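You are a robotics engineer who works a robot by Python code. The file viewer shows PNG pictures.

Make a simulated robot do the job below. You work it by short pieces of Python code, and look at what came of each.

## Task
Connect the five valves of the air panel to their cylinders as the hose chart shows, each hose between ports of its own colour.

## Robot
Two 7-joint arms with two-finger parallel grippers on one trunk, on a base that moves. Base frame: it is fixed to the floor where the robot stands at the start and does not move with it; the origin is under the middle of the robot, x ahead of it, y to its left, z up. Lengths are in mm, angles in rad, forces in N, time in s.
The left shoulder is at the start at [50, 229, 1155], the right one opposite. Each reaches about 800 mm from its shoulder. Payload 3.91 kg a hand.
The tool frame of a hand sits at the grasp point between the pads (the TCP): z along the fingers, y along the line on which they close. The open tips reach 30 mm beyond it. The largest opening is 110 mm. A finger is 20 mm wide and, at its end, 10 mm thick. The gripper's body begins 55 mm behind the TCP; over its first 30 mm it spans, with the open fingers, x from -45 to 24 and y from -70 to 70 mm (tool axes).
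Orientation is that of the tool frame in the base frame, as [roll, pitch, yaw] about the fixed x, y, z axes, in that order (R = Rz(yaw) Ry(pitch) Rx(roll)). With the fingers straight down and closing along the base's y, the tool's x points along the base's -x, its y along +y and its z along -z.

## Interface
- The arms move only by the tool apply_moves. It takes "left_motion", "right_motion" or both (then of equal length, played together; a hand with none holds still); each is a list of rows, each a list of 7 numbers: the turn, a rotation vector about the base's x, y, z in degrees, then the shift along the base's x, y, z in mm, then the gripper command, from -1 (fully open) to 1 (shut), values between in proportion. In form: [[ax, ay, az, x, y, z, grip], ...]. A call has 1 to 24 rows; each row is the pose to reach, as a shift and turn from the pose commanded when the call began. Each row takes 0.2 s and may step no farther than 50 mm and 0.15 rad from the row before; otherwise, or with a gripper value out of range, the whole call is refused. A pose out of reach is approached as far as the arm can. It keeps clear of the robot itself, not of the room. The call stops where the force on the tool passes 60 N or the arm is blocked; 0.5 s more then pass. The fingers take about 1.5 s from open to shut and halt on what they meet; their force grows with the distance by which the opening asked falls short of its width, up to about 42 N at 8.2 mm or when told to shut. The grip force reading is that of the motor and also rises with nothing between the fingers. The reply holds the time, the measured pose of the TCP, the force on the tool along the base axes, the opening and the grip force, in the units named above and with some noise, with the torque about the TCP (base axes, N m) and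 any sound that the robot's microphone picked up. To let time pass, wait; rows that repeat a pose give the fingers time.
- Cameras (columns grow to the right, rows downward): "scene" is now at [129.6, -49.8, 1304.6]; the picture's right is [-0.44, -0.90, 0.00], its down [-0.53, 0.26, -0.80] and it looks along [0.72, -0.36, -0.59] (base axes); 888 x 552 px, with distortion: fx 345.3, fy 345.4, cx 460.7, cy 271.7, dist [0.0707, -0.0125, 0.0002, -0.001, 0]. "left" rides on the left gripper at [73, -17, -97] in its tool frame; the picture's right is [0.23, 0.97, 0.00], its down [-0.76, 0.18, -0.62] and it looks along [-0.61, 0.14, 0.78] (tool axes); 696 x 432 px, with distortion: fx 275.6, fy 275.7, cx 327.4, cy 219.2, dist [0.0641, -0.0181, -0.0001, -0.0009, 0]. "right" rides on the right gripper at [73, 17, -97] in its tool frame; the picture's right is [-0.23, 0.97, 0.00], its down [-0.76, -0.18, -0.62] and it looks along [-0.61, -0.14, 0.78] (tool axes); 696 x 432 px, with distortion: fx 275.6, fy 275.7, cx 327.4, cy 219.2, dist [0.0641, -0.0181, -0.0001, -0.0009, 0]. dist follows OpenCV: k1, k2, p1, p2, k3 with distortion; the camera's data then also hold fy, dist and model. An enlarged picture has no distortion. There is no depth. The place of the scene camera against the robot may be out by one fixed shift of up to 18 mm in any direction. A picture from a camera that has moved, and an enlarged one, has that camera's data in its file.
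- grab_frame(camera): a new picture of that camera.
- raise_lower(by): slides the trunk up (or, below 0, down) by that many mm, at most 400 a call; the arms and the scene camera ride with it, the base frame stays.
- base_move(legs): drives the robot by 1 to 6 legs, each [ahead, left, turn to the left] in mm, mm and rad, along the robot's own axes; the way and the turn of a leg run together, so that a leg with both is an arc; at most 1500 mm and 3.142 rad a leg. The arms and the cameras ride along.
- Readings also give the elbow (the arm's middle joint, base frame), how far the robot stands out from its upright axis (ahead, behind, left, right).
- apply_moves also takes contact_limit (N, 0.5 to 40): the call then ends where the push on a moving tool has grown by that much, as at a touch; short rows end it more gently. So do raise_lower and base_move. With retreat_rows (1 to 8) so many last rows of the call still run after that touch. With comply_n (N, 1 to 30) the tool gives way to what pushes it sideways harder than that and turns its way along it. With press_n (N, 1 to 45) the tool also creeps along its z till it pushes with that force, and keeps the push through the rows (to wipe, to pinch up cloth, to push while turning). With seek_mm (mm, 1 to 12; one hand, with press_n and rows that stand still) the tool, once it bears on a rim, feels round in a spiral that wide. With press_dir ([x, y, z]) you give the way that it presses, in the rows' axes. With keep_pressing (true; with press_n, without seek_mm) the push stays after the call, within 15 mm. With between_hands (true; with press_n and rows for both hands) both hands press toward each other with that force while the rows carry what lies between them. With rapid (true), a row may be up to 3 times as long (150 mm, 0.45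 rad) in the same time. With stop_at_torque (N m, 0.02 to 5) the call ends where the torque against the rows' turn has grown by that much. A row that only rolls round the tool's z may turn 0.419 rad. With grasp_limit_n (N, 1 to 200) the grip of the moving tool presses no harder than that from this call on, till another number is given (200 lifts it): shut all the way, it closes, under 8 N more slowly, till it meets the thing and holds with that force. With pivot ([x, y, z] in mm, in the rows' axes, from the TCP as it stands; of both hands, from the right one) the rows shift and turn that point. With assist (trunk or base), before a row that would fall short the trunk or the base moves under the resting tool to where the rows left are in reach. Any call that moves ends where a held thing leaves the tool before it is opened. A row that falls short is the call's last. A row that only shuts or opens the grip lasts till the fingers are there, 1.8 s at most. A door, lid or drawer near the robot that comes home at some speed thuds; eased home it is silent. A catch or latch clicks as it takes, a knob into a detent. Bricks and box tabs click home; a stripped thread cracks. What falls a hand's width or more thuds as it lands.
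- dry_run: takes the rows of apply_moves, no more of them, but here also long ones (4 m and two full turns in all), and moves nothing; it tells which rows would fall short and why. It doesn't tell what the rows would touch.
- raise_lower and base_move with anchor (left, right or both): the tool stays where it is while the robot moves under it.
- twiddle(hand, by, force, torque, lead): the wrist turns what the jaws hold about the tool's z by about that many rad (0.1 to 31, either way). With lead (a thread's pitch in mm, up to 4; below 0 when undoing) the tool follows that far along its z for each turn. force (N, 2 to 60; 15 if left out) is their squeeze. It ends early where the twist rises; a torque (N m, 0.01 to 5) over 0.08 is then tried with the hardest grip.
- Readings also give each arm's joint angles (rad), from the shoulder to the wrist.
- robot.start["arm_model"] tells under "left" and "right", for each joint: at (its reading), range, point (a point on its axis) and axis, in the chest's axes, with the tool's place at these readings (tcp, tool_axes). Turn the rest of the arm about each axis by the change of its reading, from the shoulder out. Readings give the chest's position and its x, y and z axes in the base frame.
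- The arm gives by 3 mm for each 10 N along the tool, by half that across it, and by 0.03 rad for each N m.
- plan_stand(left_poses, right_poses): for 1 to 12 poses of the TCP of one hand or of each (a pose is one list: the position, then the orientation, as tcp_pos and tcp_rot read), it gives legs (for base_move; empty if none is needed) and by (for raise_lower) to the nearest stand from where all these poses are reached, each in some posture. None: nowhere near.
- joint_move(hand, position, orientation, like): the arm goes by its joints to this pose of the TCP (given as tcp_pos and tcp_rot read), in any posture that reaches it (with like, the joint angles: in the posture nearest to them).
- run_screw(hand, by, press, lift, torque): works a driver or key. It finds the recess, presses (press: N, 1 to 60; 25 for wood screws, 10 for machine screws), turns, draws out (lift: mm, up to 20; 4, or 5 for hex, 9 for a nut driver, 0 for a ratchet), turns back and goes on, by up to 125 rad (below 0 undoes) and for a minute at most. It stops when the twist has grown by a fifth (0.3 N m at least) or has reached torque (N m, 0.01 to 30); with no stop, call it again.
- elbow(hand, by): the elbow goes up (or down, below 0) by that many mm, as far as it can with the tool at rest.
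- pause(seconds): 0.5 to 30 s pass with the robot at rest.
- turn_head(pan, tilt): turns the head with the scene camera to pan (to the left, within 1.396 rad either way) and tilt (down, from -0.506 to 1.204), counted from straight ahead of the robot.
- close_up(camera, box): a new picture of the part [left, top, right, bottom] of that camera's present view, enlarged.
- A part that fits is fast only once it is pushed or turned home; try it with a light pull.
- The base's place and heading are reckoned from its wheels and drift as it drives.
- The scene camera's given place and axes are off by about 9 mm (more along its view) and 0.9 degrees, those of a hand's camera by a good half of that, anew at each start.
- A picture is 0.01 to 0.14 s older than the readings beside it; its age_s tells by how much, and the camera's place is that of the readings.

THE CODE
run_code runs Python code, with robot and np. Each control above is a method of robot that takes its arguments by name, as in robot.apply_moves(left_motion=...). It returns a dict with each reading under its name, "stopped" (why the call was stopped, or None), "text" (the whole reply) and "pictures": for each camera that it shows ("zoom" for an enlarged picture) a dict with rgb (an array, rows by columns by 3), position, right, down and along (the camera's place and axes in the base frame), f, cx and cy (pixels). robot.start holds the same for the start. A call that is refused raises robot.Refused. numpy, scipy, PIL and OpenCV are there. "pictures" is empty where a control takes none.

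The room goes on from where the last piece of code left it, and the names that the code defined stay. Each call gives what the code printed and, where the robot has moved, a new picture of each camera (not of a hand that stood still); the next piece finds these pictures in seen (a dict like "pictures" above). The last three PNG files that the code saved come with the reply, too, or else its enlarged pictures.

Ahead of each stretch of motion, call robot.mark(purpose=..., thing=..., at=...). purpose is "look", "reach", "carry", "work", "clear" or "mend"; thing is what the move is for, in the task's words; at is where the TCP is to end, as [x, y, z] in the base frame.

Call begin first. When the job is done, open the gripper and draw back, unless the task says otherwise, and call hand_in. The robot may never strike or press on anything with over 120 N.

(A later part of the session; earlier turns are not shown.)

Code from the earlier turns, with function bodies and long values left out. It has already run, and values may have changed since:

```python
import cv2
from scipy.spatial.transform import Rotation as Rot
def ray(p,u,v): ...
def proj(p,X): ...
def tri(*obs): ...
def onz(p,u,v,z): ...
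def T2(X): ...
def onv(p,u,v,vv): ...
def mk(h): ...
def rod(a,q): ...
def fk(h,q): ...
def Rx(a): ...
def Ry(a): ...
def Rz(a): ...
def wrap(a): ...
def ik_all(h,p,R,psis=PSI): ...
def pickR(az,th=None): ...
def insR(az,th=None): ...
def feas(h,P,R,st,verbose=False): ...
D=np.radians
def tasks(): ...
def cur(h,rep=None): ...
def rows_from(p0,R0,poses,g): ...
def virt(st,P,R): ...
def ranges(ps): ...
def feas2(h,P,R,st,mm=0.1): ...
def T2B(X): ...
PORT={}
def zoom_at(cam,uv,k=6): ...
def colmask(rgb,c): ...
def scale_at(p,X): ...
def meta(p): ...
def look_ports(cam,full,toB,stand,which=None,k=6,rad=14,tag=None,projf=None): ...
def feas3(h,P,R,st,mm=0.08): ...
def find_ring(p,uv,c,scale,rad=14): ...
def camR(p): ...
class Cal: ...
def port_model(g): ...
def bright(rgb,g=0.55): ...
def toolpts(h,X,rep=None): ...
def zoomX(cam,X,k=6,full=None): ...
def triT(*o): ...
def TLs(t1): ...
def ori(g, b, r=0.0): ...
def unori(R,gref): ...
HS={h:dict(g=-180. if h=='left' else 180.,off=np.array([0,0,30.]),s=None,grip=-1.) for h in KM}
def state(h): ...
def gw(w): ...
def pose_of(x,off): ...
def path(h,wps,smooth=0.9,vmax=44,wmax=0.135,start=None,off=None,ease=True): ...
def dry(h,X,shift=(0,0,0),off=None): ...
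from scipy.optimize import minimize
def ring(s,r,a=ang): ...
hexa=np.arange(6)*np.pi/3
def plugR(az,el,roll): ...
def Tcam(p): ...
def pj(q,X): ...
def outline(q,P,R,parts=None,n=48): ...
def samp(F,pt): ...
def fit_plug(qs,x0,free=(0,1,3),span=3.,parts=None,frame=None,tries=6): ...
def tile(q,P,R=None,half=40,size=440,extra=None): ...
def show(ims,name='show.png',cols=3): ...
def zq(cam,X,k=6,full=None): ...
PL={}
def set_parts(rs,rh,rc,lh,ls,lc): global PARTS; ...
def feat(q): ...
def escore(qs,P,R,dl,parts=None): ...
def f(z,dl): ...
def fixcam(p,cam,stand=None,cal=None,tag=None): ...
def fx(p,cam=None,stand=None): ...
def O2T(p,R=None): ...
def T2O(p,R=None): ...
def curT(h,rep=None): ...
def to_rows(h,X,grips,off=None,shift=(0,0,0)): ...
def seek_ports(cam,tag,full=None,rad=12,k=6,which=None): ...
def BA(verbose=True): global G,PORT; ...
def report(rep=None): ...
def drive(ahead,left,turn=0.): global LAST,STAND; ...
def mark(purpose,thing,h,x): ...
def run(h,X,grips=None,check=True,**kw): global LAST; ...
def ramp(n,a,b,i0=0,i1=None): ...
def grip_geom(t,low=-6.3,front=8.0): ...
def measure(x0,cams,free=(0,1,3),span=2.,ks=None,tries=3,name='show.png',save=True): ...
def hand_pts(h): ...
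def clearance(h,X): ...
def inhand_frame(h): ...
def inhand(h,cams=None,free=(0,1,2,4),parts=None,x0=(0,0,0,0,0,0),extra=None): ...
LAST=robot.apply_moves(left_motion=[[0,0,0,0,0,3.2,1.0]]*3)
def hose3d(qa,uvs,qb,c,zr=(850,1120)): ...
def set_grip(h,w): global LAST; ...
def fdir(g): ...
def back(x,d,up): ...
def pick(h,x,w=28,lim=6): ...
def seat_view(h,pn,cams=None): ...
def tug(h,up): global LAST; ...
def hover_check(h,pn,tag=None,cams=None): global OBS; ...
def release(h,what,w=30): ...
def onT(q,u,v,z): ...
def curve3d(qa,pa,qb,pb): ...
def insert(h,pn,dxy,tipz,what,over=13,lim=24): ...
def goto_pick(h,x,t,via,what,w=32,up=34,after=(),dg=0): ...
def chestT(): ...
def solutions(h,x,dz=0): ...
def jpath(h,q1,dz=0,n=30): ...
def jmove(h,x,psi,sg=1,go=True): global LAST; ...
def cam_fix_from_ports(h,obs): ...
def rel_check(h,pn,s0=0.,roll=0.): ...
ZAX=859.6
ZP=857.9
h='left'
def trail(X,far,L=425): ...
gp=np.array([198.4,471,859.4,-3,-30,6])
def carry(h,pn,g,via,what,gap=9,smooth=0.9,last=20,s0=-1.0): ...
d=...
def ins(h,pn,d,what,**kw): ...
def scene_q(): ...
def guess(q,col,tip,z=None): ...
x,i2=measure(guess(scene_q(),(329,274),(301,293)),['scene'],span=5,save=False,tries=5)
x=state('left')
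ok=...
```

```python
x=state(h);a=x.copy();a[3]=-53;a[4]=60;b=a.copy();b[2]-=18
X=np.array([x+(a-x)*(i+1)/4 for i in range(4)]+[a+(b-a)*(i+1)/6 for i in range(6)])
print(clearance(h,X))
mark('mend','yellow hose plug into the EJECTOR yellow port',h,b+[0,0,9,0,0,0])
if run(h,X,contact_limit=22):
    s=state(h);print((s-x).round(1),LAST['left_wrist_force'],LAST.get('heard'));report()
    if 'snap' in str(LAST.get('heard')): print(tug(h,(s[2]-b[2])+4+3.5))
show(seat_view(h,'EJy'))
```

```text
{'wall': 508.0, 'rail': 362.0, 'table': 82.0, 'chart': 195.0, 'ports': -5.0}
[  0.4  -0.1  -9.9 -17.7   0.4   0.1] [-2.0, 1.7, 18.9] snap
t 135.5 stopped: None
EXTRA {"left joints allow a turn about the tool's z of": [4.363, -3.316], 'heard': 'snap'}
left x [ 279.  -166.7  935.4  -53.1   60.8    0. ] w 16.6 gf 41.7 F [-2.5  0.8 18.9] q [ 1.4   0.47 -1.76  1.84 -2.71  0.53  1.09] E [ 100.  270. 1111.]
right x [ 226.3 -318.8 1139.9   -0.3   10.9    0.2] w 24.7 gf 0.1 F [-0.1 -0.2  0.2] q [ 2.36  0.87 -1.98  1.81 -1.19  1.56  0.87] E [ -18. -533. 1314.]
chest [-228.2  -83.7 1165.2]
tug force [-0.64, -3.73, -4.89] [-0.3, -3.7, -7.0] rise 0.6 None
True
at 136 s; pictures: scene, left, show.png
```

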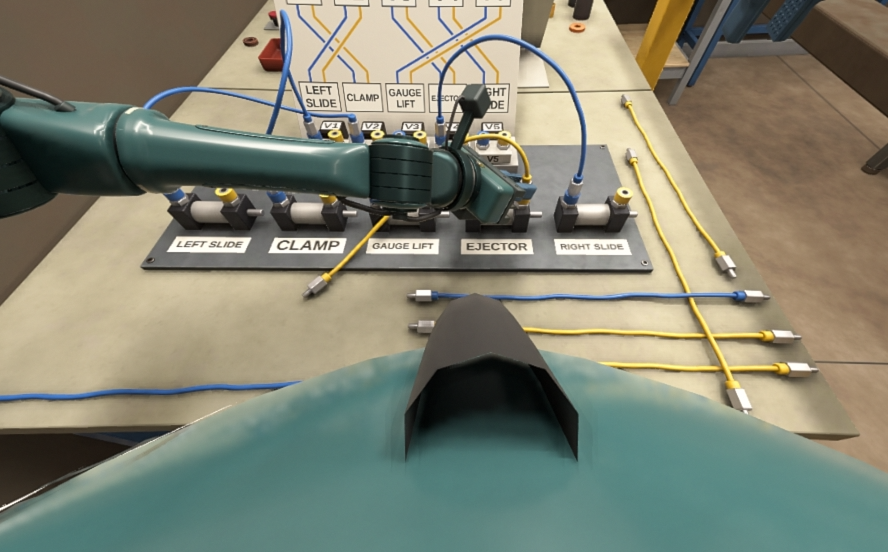

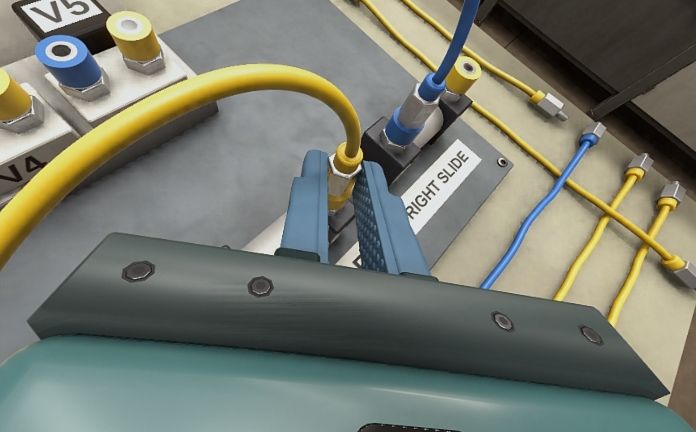

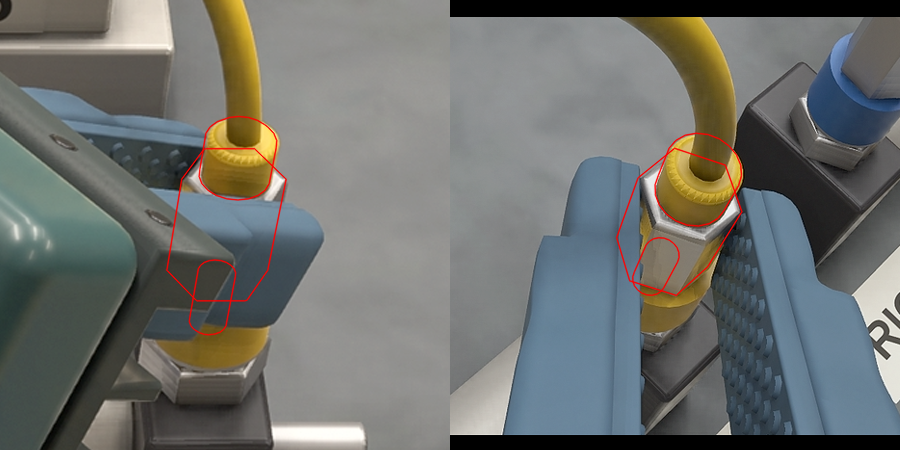

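```python
w1=release(h,'yellow hose plug in the EJECTOR port',30)
x=PL['L3i'].copy();x[2]=ZP
ok=goto_pick(h,x,52,[w1,[165,-80,1030,-25,35],[110,10,970,45,-5],[60,62,915,85,-34]],'front blue hose for V3 and EJECTOR, inner plug',w=30,up=24,after=[[45,30,915,85,-35],[120,-70,980,20,10],[250,-85,995,-45,48],[280,-93,960,-50,52],[280,-93,922,-50,52]])
report()
x,i2=measure(PL['SYLf'],['scene'],free=(0,1,3,5),span=3,save=False,tries=4);PL['SYLf']=x
show(i2)
```

```text
25 {'wall': 283.0, 'rail': 378.0, 'table': 66.0, 'chart': 204.0, 'ports': 15.0}
t 143.2 stopped: None
EXTRA {"left joints allow a turn about the tool's z of": [5.411, -0.524]}
left x [ 22.6  74.1 882.8  90.3 -37.7   0. ] w 29.4 gf 0.1 F [0.  0.  0.2] q [ 1.14  1.45 -1.63  2.48 -1.56  0.77  2.41] E [-134.  454. 1138.]
right x [ 228.9 -320.5 1137.2   -0.3   10.9    0.3] w 24.7 gf 0.0 F [ 0.2  0.1 -0.2] q [ 2.36  0.87 -1.98  1.81 -1.19  1.56  0.87] E [ -18. -533. 1314.]
chest [-226.9  -83.7 1164.4]
plug [161.92 128.76 859.6  141.98   0.    -1.33] 0.499
at 143 s; pictures: scene, left, show.png
```

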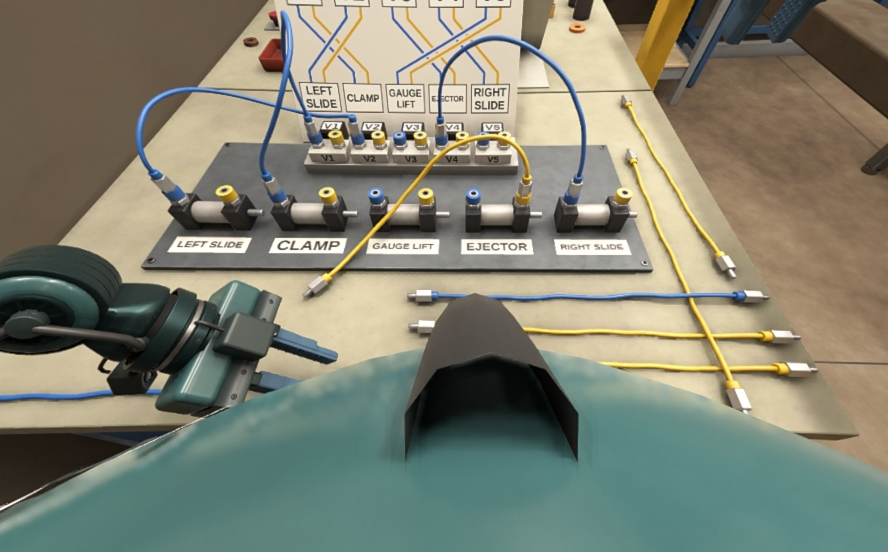

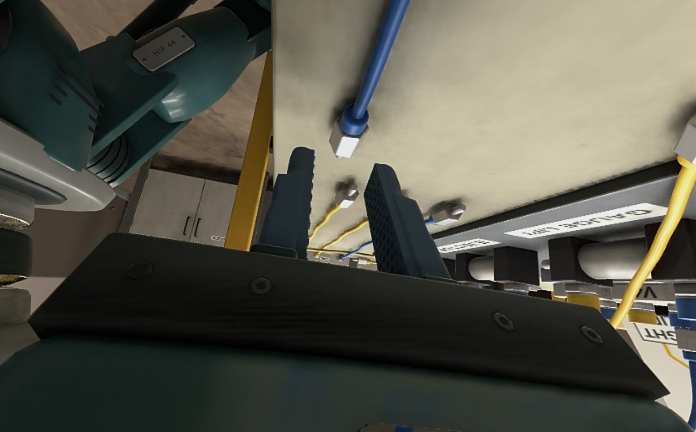

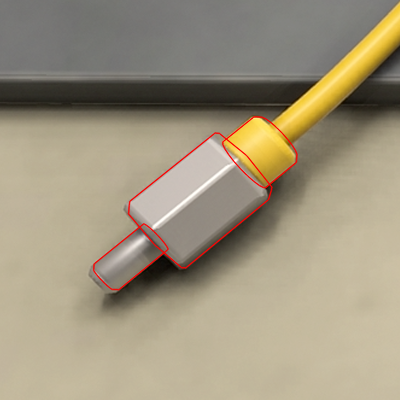

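```python
h='right'
x=PL['SYLf'].copy();x[2]=ZP
if goto_pick(h,x,60,[[180,-120,1120,-20,-5],[160,100,1000,-45,-26]],'free plug of the yellow hose for V3',w=31,dg=-10,after=[[160,125,940,-48,-28],[220,60,1050,-25,10],[385,-5,1020,3,55],[424,-3,960,5,60],[424,-3,922,5,60]]):
    report();x[2]=ZAX
    x,ims=measure(x,['right','scene'],free=(0,1,2,3,4,5),save=False,tries=4)
    x1,i1=measure(x,['right'],free=(0,1,3,5),save=False)
    show(ims+i1)
```

```text
15 {'wall': 378.0, 'rail': 217.0, 'table': 94.0, 'chart': 201.0, 'ports': 19.0}
t 146.6 stopped: None
EXTRA {"right joints allow a turn about the tool's z of": [1.396, -4.887]}
left x [ 22.8  74.  882.8  90.3 -38.    0. ] w 29.4 gf 0.0 F [ 0.2 -0.4  0. ] q [ 1.14  1.46 -1.63  2.47 -1.55  0.77  2.4 ] E [-134.  454. 1138.]
right x [165.7 126.1 894.4 -47.8 -30.3  -0.1] w 30.6 gf 0.0 F [-0.5 -0.7 -0.3] q [ 1.64 -0.25 -2.    1.01 -0.72  1.05  1.8 ] E [ 121. -216. 1171.]
chest [-228.4  -82.4 1164. ]
plug [162.99 130.47 858.2  138.96  -7.19  -7.35] 0.383
plug [162.68 131.2  858.2  138.52  -7.19  -3.46] 0.426
at 147 s; pictures: scene, right, show.png
```

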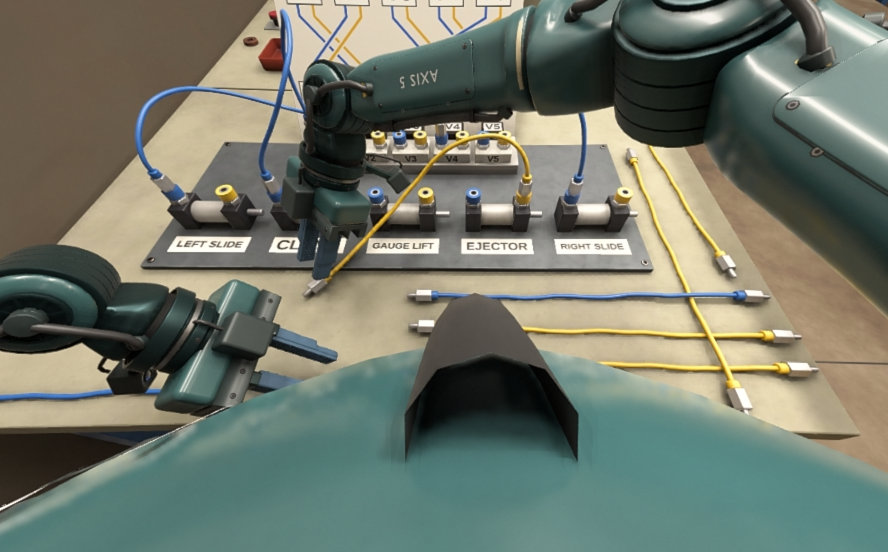

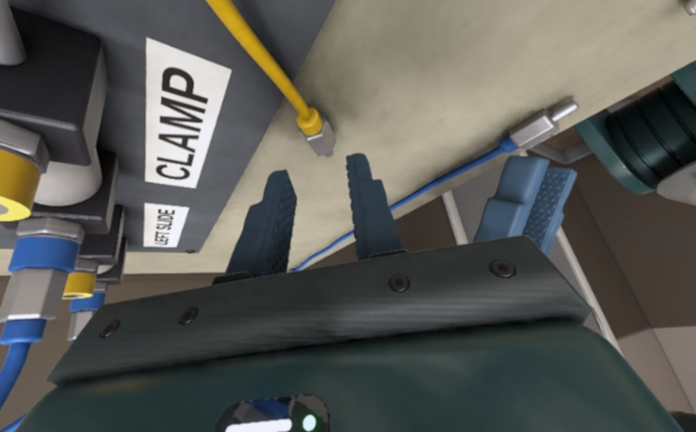

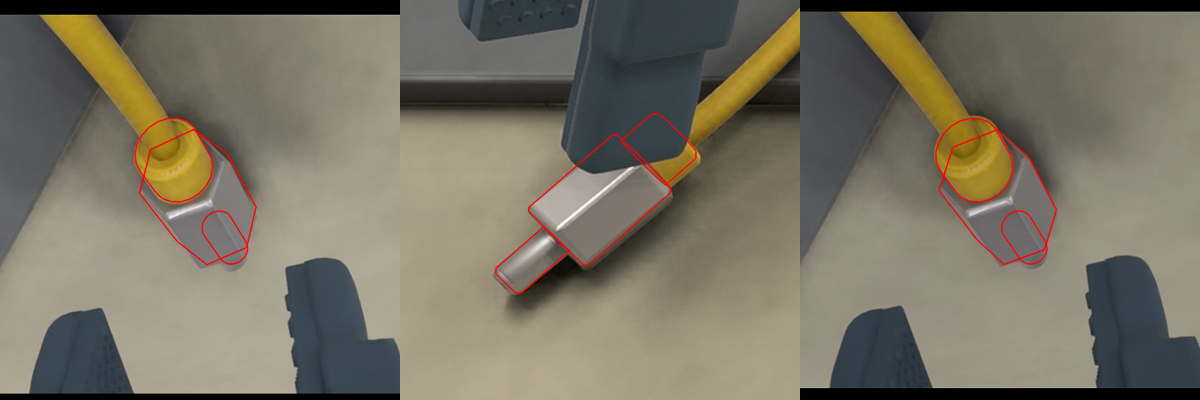

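```python
def inhand_full(h,s0=-1.0,rolls=(0,20,-20)):
    fr=inhand_frame(h);q=zq(h,fr[0],3);best=None
    for r0 in rolls:
        x,sc_,(P,R)=fit_plug([q],(s0,-1.0 if h=='right' else 0,-0.5,0,0,r0),free=(1,2,3,4,5),span=1.2,frame=fr,tries=2)
        if best is None or sc_>best[1]:best=(x,sc_,P,R)
    x,sc_,P,R=best;print('in hand',x.round(1),sc_);return x,tile(q,P,R,size=550,half=25),tile(q,P,None,size=550,half=25)
if pick(h,[161.8,130.5,858.2,131],30):
    xi,a,b=inhand_full(h);show([a,b])
```

```text
at pick [ 1.2  0.1 -2.   0.4 -0.1  0.2] None
width 16.5
in hand [-1.  -1.   3.7 -2.3 -4.9  0.6] 0.573
at 149 s; pictures: scene, right, show.png
```

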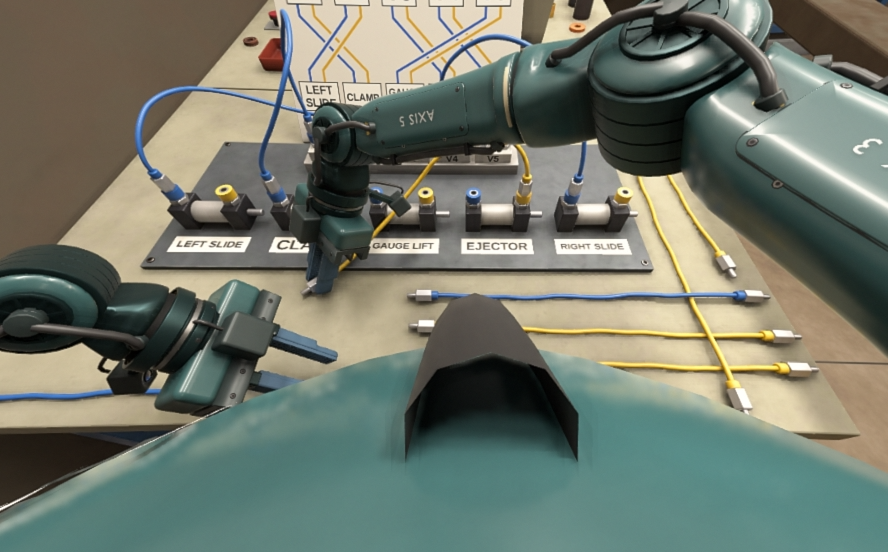

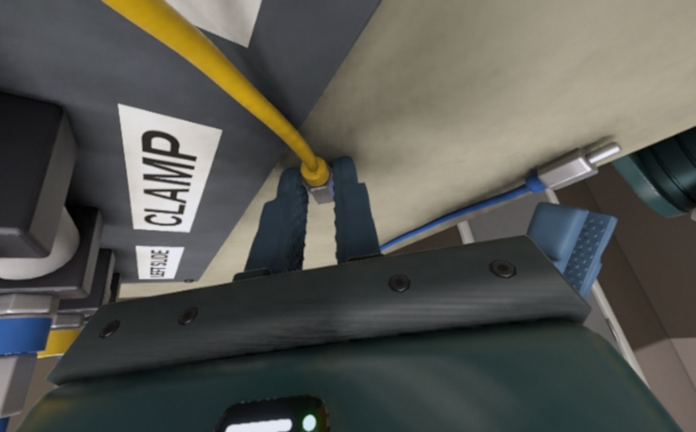

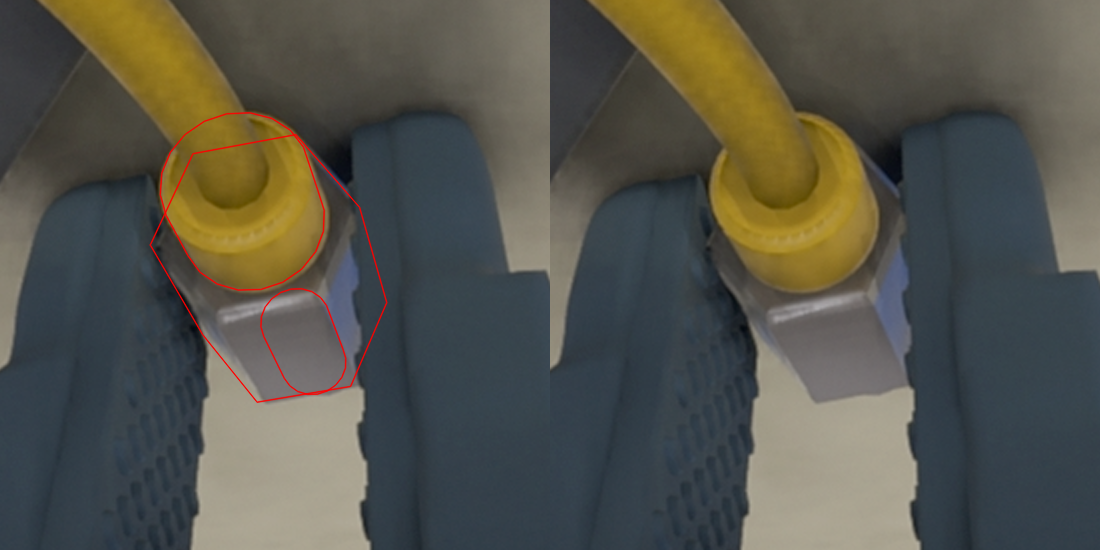

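```python
def adopt(h,x):
    s=HS[h]['s'];y=np.array([0,1.,0]);n=np.cross(s,y)
    HS[h]['off']=HS[h]['off']+s*x[0]+y*x[1]+n*x[2]
    t=HS[h]['th']+x[4];HS[h]['th']=t;HS[h]['s']=np.array([-np.sin(D(t)),0,np.cos(D(t))])
    HS[h]['res']=np.array([0,0,0,x[3],0,x[5]])
def rel_check(h,pn,s0=0.):
    obs=seek_ports(h,'tmp',k=3,rad=6)
    z,e=cam_fix_from_ports(h,obs) if len(obs)>=2 else (np.zeros(6),-1)
    fr=inhand_frame(h);q=zq(h,fr[0],3)
    x,sc_,(P,R)=fit_plug([q],HS[h]['res'],free=(1,2,3,4,5),span=0.8,frame=fr,tries=4)
    print('in hand',x.round(1),sc_,'axis',R[:,0].round(3))
    Q=Rot.from_rotvec(z[3:]).as_matrix();tip=P+R[:,0]*23.6;tipc=q['position']+z[:3]+Q@(tip-q['position'])
    portc=q['position']+Q.T@(PORT[pn]-q['position']-z[:3])
    d=PORT[pn]-tipc
    print('ports seen',len(obs),'cam shift',z[:3],np.degrees(z[3:]),'err',round(e,2),'\nport-tip',d)
    return d,x,[tile(q,P,R,size=550,half=32,extra=np.array([portc]))]
def carry(h,pn,g,via,what,gap=9,smooth=0.9,last=20):
    port=PORT[pn];hov=np.array([port[0],port[1],port[2]+23.6+gap,g,HS[h]['th'],0])
    X=path(h,list(via)+([hov+[0,0,last,0,0,0]] if last else [])+[hov],smooth=smooth);print(len(X),clearance(h,X))
    k=2 if len(X)>22 else 1
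    t=dry(h,list(X[(len(X)-1)%k::k])+[hov-[0,0,20,0,0,0],hov-[0,0,38,0,0,0]])
    if 'every row' not in t: print('DRY',t);return None
    mark('carry',what,h,hov-[0,0,12.6+gap,0,0,0])
    if not run(h,X): return None
    report()
    d,x,ims=rel_check(h,pn)
    fr=inhand_frame(h);P=fr[0]+fr[1]@x[:3];R=fr[1]@plugR(*x[3:])
    ims.append(tile(zq('scene',P),P,R,size=550,half=40,extra=np.array([PORT[pn]])));show(ims);return d
adopt(h,xi)
d=carry(h,'V3y',2,[[160,125,940,-48,-28],[220,60,1050,-25,10],[385,0,1020,0,50]],'yellow hose plug to the yellow port of V3')
```

```text
17 {'wall': 374.0, 'rail': 466.0, 'table': 78.0, 'chart': 64.0, 'ports': 3.0}
t 152.9 stopped: None
EXTRA {"right joints allow a turn about the tool's z of": [1.745, -4.887]}
left x [ 22.7  73.9 882.9  90.3 -38.    0. ] w 29.4 gf 0.1 F [0.1 0.5 0.4] q [ 1.14  1.46 -1.63  2.48 -1.55  0.77  2.4 ] E [-136.  450. 1140.]
right x [423.4  -1.8 960.7   1.8  55.    0.1] w 16.5 gf 42.1 F [ 0.1  0.1 -0.2] q [ 1.78 -0.13 -2.17  1.21 -2.24  0.96  1.77] E [ 126. -252. 1215.]
chest [-228.2  -82.7 1163.9]
in hand [ 0.  -0.9 -0.8 -8.7 -0.   5.1] 0.587 axis [-0.01  0.15 -0.99]
ports seen 5 cam shift [-0.62 -0.3   0.82] [-0.03  0.01  0.07] err 0.01 
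port-tip [  0.58  -5.66 -11.68]
at 153 s; pictures: scene, right, show.png
```

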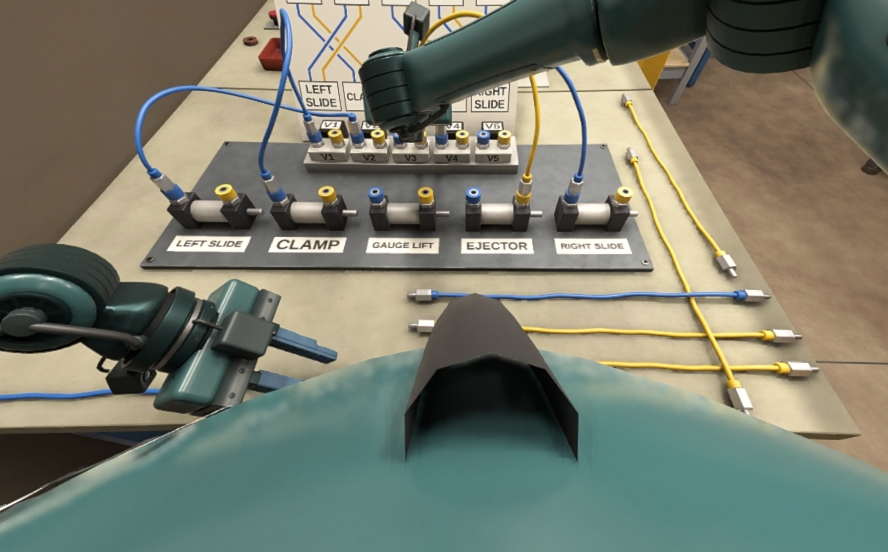

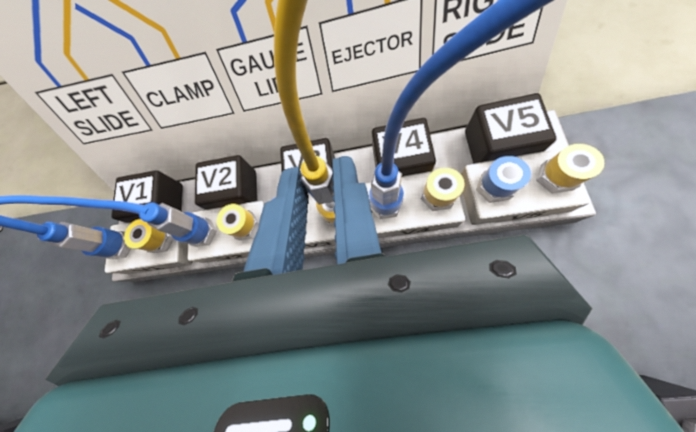

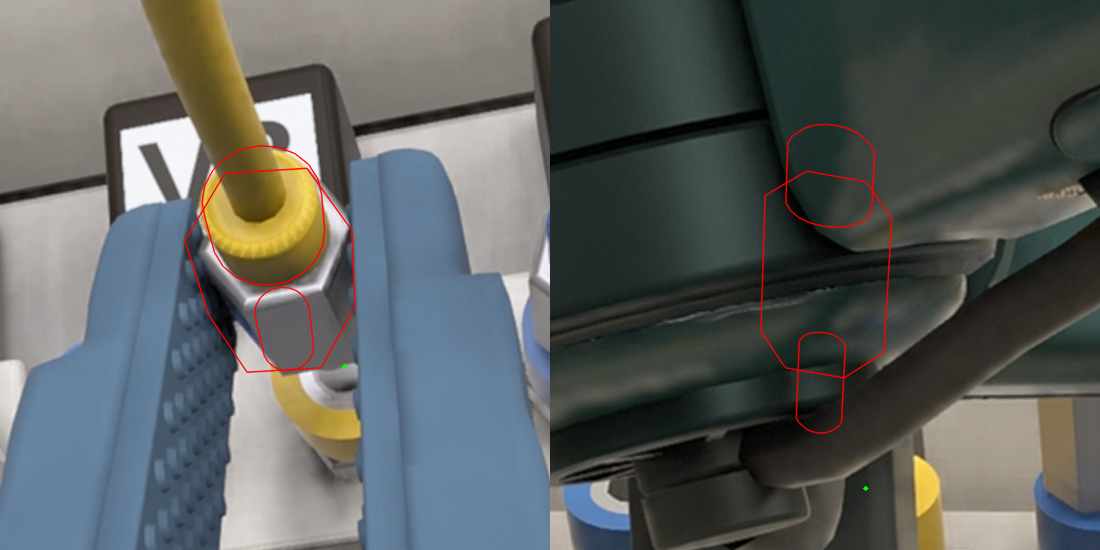

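```python
def face_lines(q,P,R,n=14):
    V=[ring(-10.6,9.0,hexa)@R.T+P,ring(10.6,9.0,hexa)@R.T+P];segs=[]
    for i in range(6):
        j=(i+1)%6;c=(V[0][i]+V[0][j]+V[1][i]+V[1][j])/4;nrm=c-P;nrm/=np.linalg.norm(nrm)
        if nrm@(R[:,2])*0+nrm@(q['position']-c)/np.linalg.norm(q['position']-c)>0.17 :
            segs+=[(V[0][i],V[0][j]),(V[1][i],V[1][j]),(V[0][i],V[1][i]),(V[0][j],V[1][j])]
    return segs
def fit_held(h,q,x0,free=(1,2,4,5)):
    fr=inhand_frame(h);x0=np.array(x0,float);free=list(free);sc=np.array([1,1,1,2.5,2.5,8])[free];F=feat(q)
    L=cv2.GaussianBlur(np.log(q['rgb'].astype(np.float32).sum(2)+30),(0,0),0.8)[...,None]*0.6;F2=np.concatenate([F,L],2)
    def pose(z):
        x=x0.copy();x[free]+=z*sc;return x,fr[0]+fr[1]@x[:3],fr[1]@plugR(*x[3:])
    def score(z,dl):
        x,P,R=pose(z);s=q['f']/((P-q['position'])@q['along'])
        (pt,nn,_),=outline(q,P,R,['col'],60);pts=[pt];ns=[nn]
        V=[pj(q,ring(a,9.0,hexa)@R.T+P) for a in (-10.8,10.8)]
        i=1 if abs(x[5])<=30 else (0 if x[5]>0 else 2);j=i+1
        for a,b in [(V[0][i],V[0][j]),(V[1][i],V[1][j]),(V[0][i],V[1][i]),(V[0][j],V[1][j])]:
            t=np.linspace(.1,.9,14)[:,None];d=(b-a)/np.linalg.norm(b-a);pts.append(a+(b-a)*t);ns.append(np.tile([d[1],-d[0]],(14,1)))
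        pt=np.concatenate(pts);nn=np.concatenate(ns);m=len(pt);v=samp(F2,np.concatenate([pt+nn*dl*s,pt-nn*dl*s]))
        return -np.mean(np.tanh(np.linalg.norm(v[:m]-v[m:],axis=1)/0.35))
    rng=np.random.default_rng(1);c=[np.zeros(len(free))]+[rng.uniform(-2.2,2.2,len(free)) for _ in range(500)]
    c=sorted(c,key=lambda z:score(z,0.9))[:5];best=[]
    for z in c:
        for dl,st in ((0.7,0.5),(0.35,0.25)):
            r=minimize(score,z,args=(dl,),method='Nelder-Mead',options=dict(initial_simplex=z+np.vstack([np.zeros(len(z)),st*np.eye(len(z))]),xatol=0.03,fatol=1e-4,maxfev=300));z=r.x
        best.append((r.fun,z))
    fu,z=min(best,key=lambda a:a[0]);x,P,R=pose(z);print('in hand',x.round(1),round(-fu,3));return x,P,R
def rel_check(h,pn):
    obs=seek_ports(h,'tmp',k=3,rad=6)
    z,e=cam_fix_from_ports(h,obs) if len(obs)>=2 else (np.zeros(6),-1)
    fr=inhand_frame(h);q=zq(h,fr[0],3)
    x,P,R=fit_held(h,q,[0,0,0,0,0,HS[h]['res'][5]])
    Q=Rot.from_rotvec(z[3:]).as_matrix();tip=P+R[:,0]*23.6;tipc=q['position']+z[:3]+Q@(tip-q['position'])
    portc=q['position']+Q.T@(PORT[pn]-q['position']-z[:3])
    d=PORT[pn]-tipc
    print('axis',R[:,0].round(3),'ports seen',len(obs),'cam shift',z[:3],'err',round(e,2),'\nport-tip',d)
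    return d,x,[tile(q,P,R,size=550,half=32,extra=np.array([portc]))]
def inhand_full(h,s0=-1.0):
    q=zq(h,inhand_frame(h)[0],3);x,P,R=fit_held(h,q,[s0,-1.5 if h=='right' else 0,1,0,0,0])
    return x,tile(q,P,R,size=550,half=25)
d,x,ims=rel_check(h,'V3y');show(ims)
```

```text
in hand [ 0.   1.3 -0.2  0.   1.3  0.6] 0.775
axis [-0.03  0.   -1.  ] ports seen 5 cam shift [-0.62 -0.31  0.81] err 0.02 
port-tip [  1.52   0.17 -11.41]
at 153 s; pictures: show.png
```

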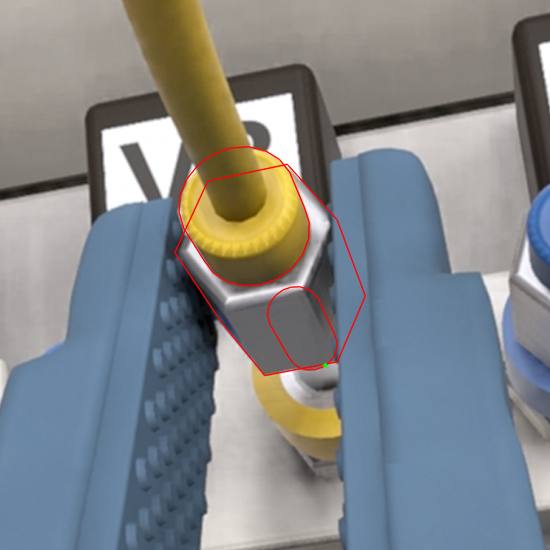

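```python
ok=ins(h,'V3y',d-[0.3,0,0],'yellow hose plug into the yellow port of V3');print(ok)
show(seat_view(h,'V3y',['right']))
```

```text
depth 12.8 moved [ -0.   -1.7 -24.2  -0.1   2.1   0.1] F [-5.1, 2.1, 22.5] heard snap stopped None
tug force [2.17, 1.08, -4.12] [3.1, 1.3, -5.3] rise -0.6 None
True
at 156 s; pictures: scene, right, show.png
```

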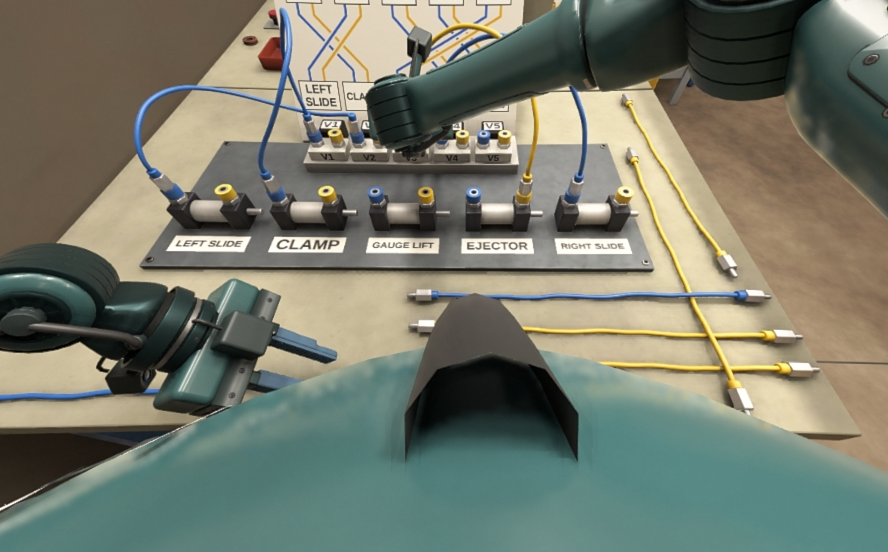

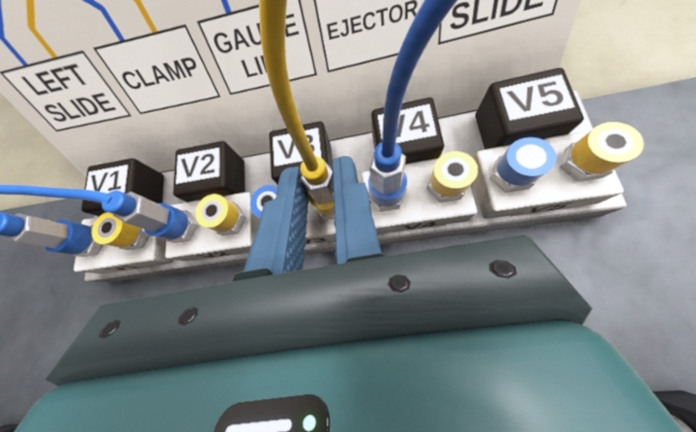

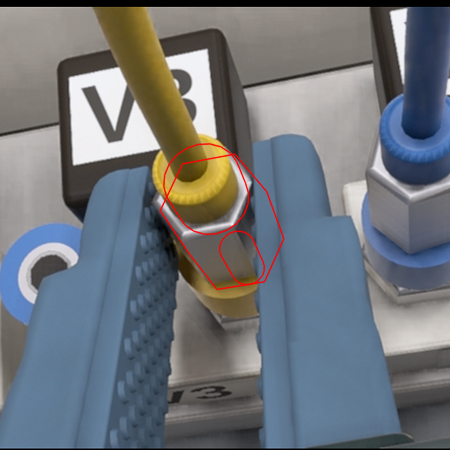

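```python
w1=release(h,'yellow hose plug in V3',24)
X=path(h,[w1,[320,-5,1025,3,45],[225,-110,1110,-5,22],[200,-300,1140,-10,8]]);print(len(X),clearance(h,X))
mark('clear','yellow hose plug in V3',h,X[-1])
run(h,X);report()
h='left'
x,i1=measure([24,69.5,ZAX,-89.6],['left'],free=(0,1,3),save=False);x2,i2=measure([24,69.5,ZAX,-89.6],['left','right'],free=(0,1,2,3),save=False)
show(i1+i2)
```

```text
13 {'wall': 484.0, 'rail': 222.0, 'table': 110.0, 'chart': 79.0, 'ports': 15.0}
t 160.5 stopped: None
EXTRA {"right joints allow a turn about the tool's z of": [1.92, -4.189]}
left x [ 21.5  73.1 883.7  90.3 -38.1  -0. ] w 29.4 gf 0.1 F [-0.5 -0.7  0.7] q [ 1.14  1.46 -1.62  2.48 -1.54  0.77  2.4 ] E [-137.  454. 1138.]
right x [ 199.2 -299.7 1143.5  -10.     7.8    0. ] w 23.8 gf 0.1 F [ 0.4 -0.6  0.4] q [ 2.24  0.86 -1.77  1.85 -1.2   1.7   1.16] E [   1. -532. 1293.]
chest [-227.7  -84.1 1161.5]
plug [ 23.24  71.27 859.6  -88.36   0.     0.  ] 0.485
plug [ 23.81  71.02 859.21 -87.08   0.     0.  ] 0.369
at 160 s; pictures: scene, right, show.png
```

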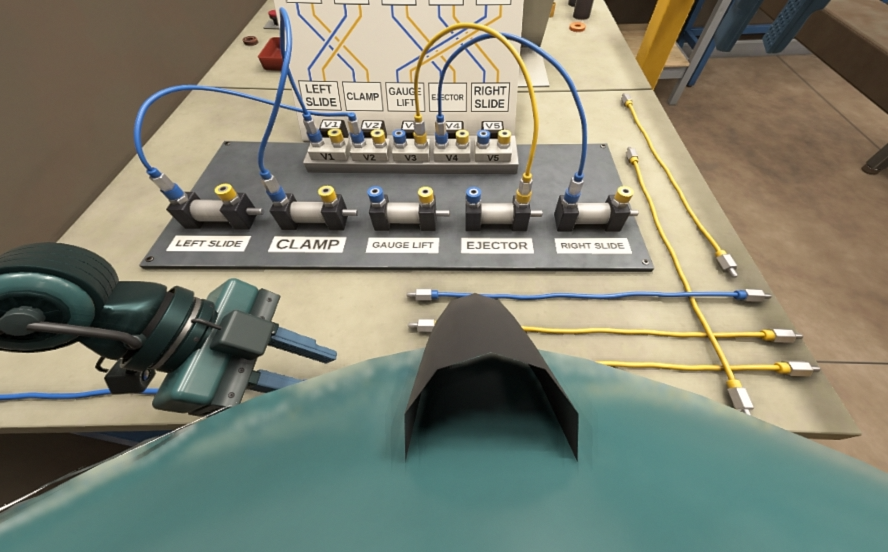

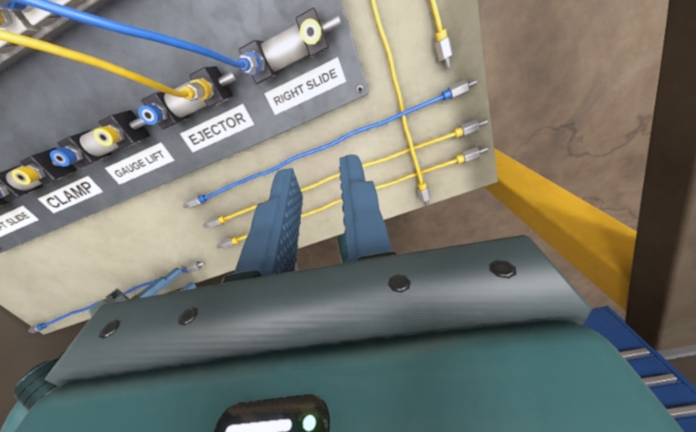

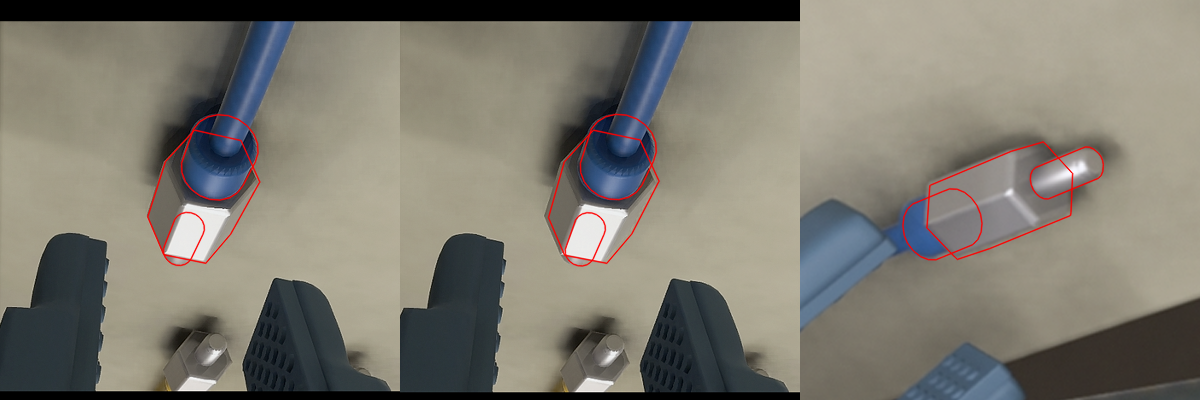

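```python
if pick(h,[23.4,70.5,858.0,-89],28):
    xi,a=inhand_full(h);adopt(h,xi*[1,1,1,0,abs(xi[4])>2.5,1])
    d=carry(h,'EJb',-48,[[45,30,915,85,-35],[120,-70,980,20,10],[245,-75,995,-43,48]],'blue hose plug to the EJECTOR blue port')
```

```text
at pick [ 1.4  1.6 -2.3 -0.2 -0.  -0. ] None
width 17.0
in hand [-1.  -1.4  3.2  0.  -0.7 -2.6] 0.758
24 {'wall': 300.0, 'rail': 387.0, 'table': 57.0, 'chart': 194.0, 'ports': 26.0}
t 168.1 stopped: None
EXTRA {"left joints allow a turn about the tool's z of": [4.712, -3.316]}
left x [279.8 -92.1 958.5 -48.   52.3  -0. ] w 17.0 gf 42.0 F [-0.1  0.4  0. ] q [ 1.56  0.62 -1.79  1.97 -2.37  0.64  0.93] E [  78.  317. 1156.]
right x [ 199.3 -299.3 1143.5  -10.1    7.8   -0.1] w 23.8 gf 0.0 F [-0.1 -1.   0.2] q [ 2.25  0.86 -1.79  1.85 -1.19  1.69  1.15] E [  -4. -534. 1296.]
chest [-228.3  -83.  1161. ]
in hand [ 0.   2.7 -2.1  0.   0.7 -1.2] 0.705
axis [-0.01  0.01 -1.  ] ports seen 2 cam shift [0.42 0.6  0.36] err 0.03 
port-tip [ 0.23  1.71 -8.71]
at 168 s; pictures: scene, left, show.png
```

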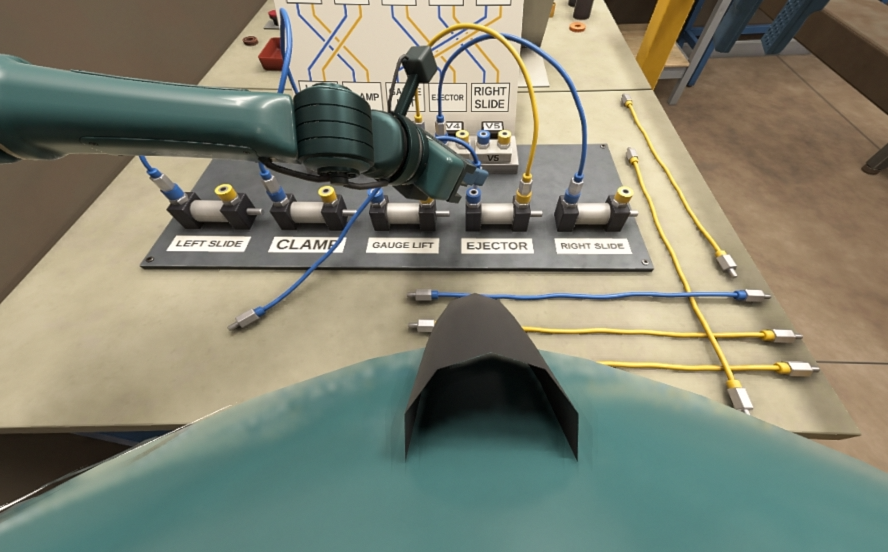

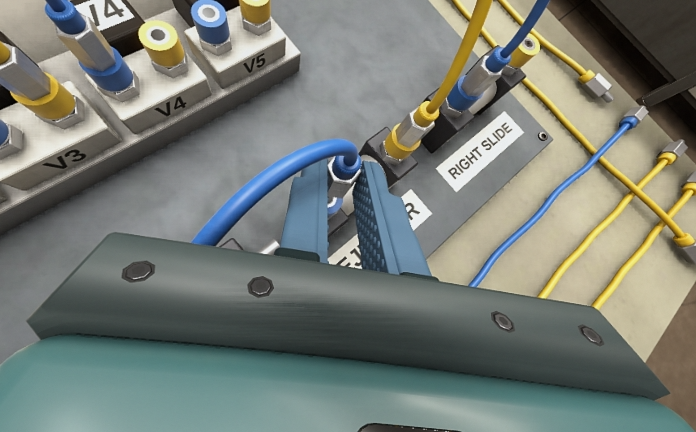

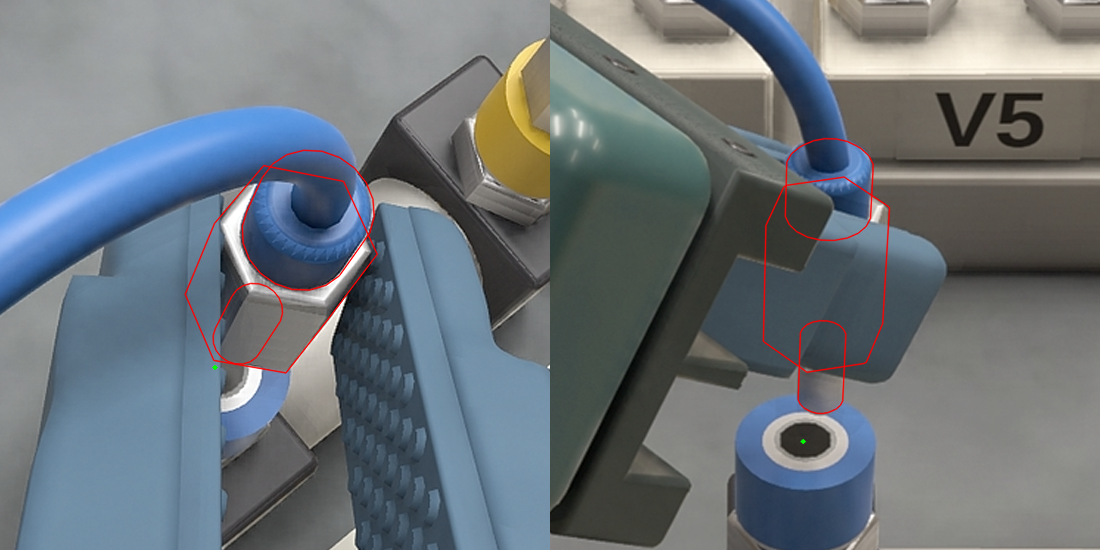

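```python
ok=ins(h,'EJb',d+[0,0.2,0],'blue hose plug into the EJECTOR blue port',over=12);print(ok)
x,i2=measure(guess(scene_q(),(263,310),(231,329)),['scene'],span=5,save=False,tries=5);PL['L3o']=x
show([a[25:425,25:425] for a in seat_view(h,'EJb')]+i2)
```

```text
depth 10.7 moved [ -0.1   0.8 -19.4  -0.2   1.5   0.3] F [-0.1, 3.8, 19.8] heard snap stopped None
tug force [-0.06, -0.9, -9.62] [-1.0, -0.3, -11.1] rise -0.6 None
True
plug [107.29 205.25 859.6  130.88   0.     0.  ] 0.513
at 171 s; pictures: scene, left, show.png
```

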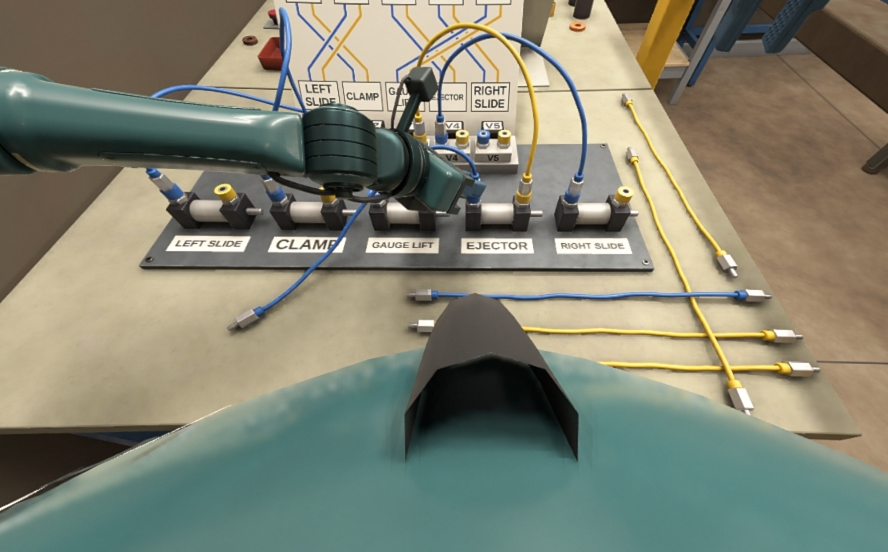

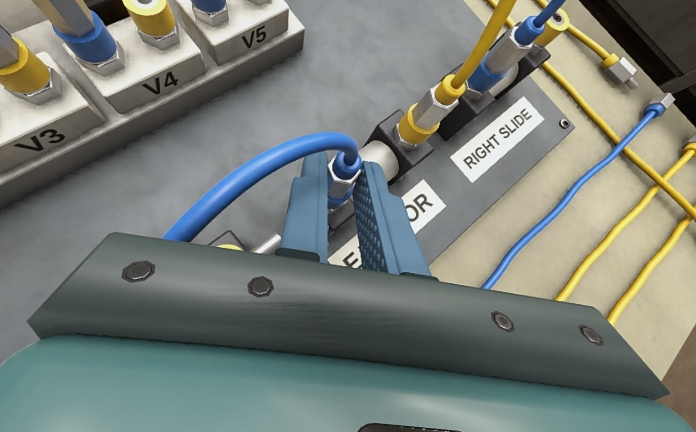

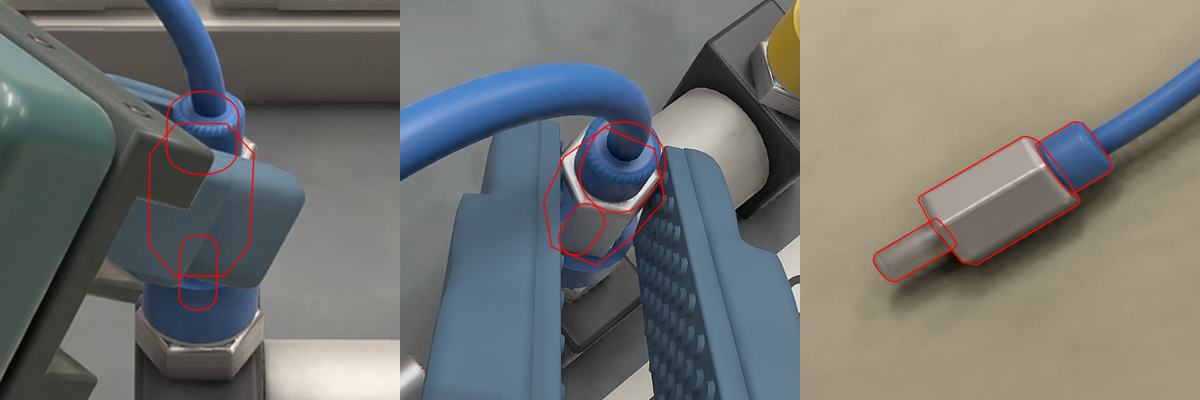

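```python
def elbow_span(h,X,lo=45,hi=135,shift=(0,0,0)):
    c,Rc=chestT();out=[]
    for x in X:
        p,R=pose_of(np.array(list(x)+[0]*(6-len(x)),float),HS[h]['off'])
        o=ik_all(h,Rc.T@(p-c-shift),Rc.T@R,np.radians(np.arange(lo,hi+1,10.)))
        if o is None: continue
        E=o[1]@Rc.T+c+shift;out.append(E[np.argmax(E[:,1]*(1 if h=='left' else -1))])
    out=np.array(out);return out[np.argmax(out[:,1]*(1 if h=='left' else -1))].round()
w1=release(h,'blue hose plug in the EJECTOR port',30)
X=path(h,[w1,[215,-20,1070,-25,35],[290,80,1165,5,20],[350,125,1185,15,15]]);print(len(X),clearance(h,X),elbow_span(h,X[-1:]))
mark('clear','blue hose plug in the EJECTOR port',h,X[-1])
if run(h,X):
    h='right'
    x,i2=measure(PL['L3o'],['scene'],span=3,save=False);x[2]=ZP
    if goto_pick(h,x,55,[[140,-80,1090,-25,-8],[112,170,980,-46,-30]],'free plug of the blue hose for V3',w=31,after=[[110,200,940,-48,-30],[200,110,1040,-25,10],[385,35,1020,0,50],[424,33,960,0,55],[424,33,922,0,55]]):
        report();x[2]=ZAX
        x,ims=measure(x,['right','scene'],free=(0,1,2,3,4),save=False,tries=4)
        x1,i1=measure([x[0],x[1],ZAX,x[3]],['right'],free=(0,1,3),save=False)
        show(ims+i1)
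```

```text
12 {'wall': 354.0, 'rail': 444.0, 'table': 120.0, 'chart': 93.0, 'ports': 19.0} [  70.  277. 1293.]
plug [107.41 205.24 859.6  131.     0.     0.  ] 0.524
15 {'wall': 308.0, 'rail': 238.0, 'table': 83.0, 'chart': 226.0, 'ports': 99.0}
AFTER right hand would fall short: row 8 (row 8: joint 2 at its end (1 is at the shoulder); short by 108.0 mm and 0.593 rad; another posture of the arm reaches the last pose; with assist the robot looks for a place from which the rows are in reach)
at 176 s; pictures: scene, left, 619_zoom.png
```

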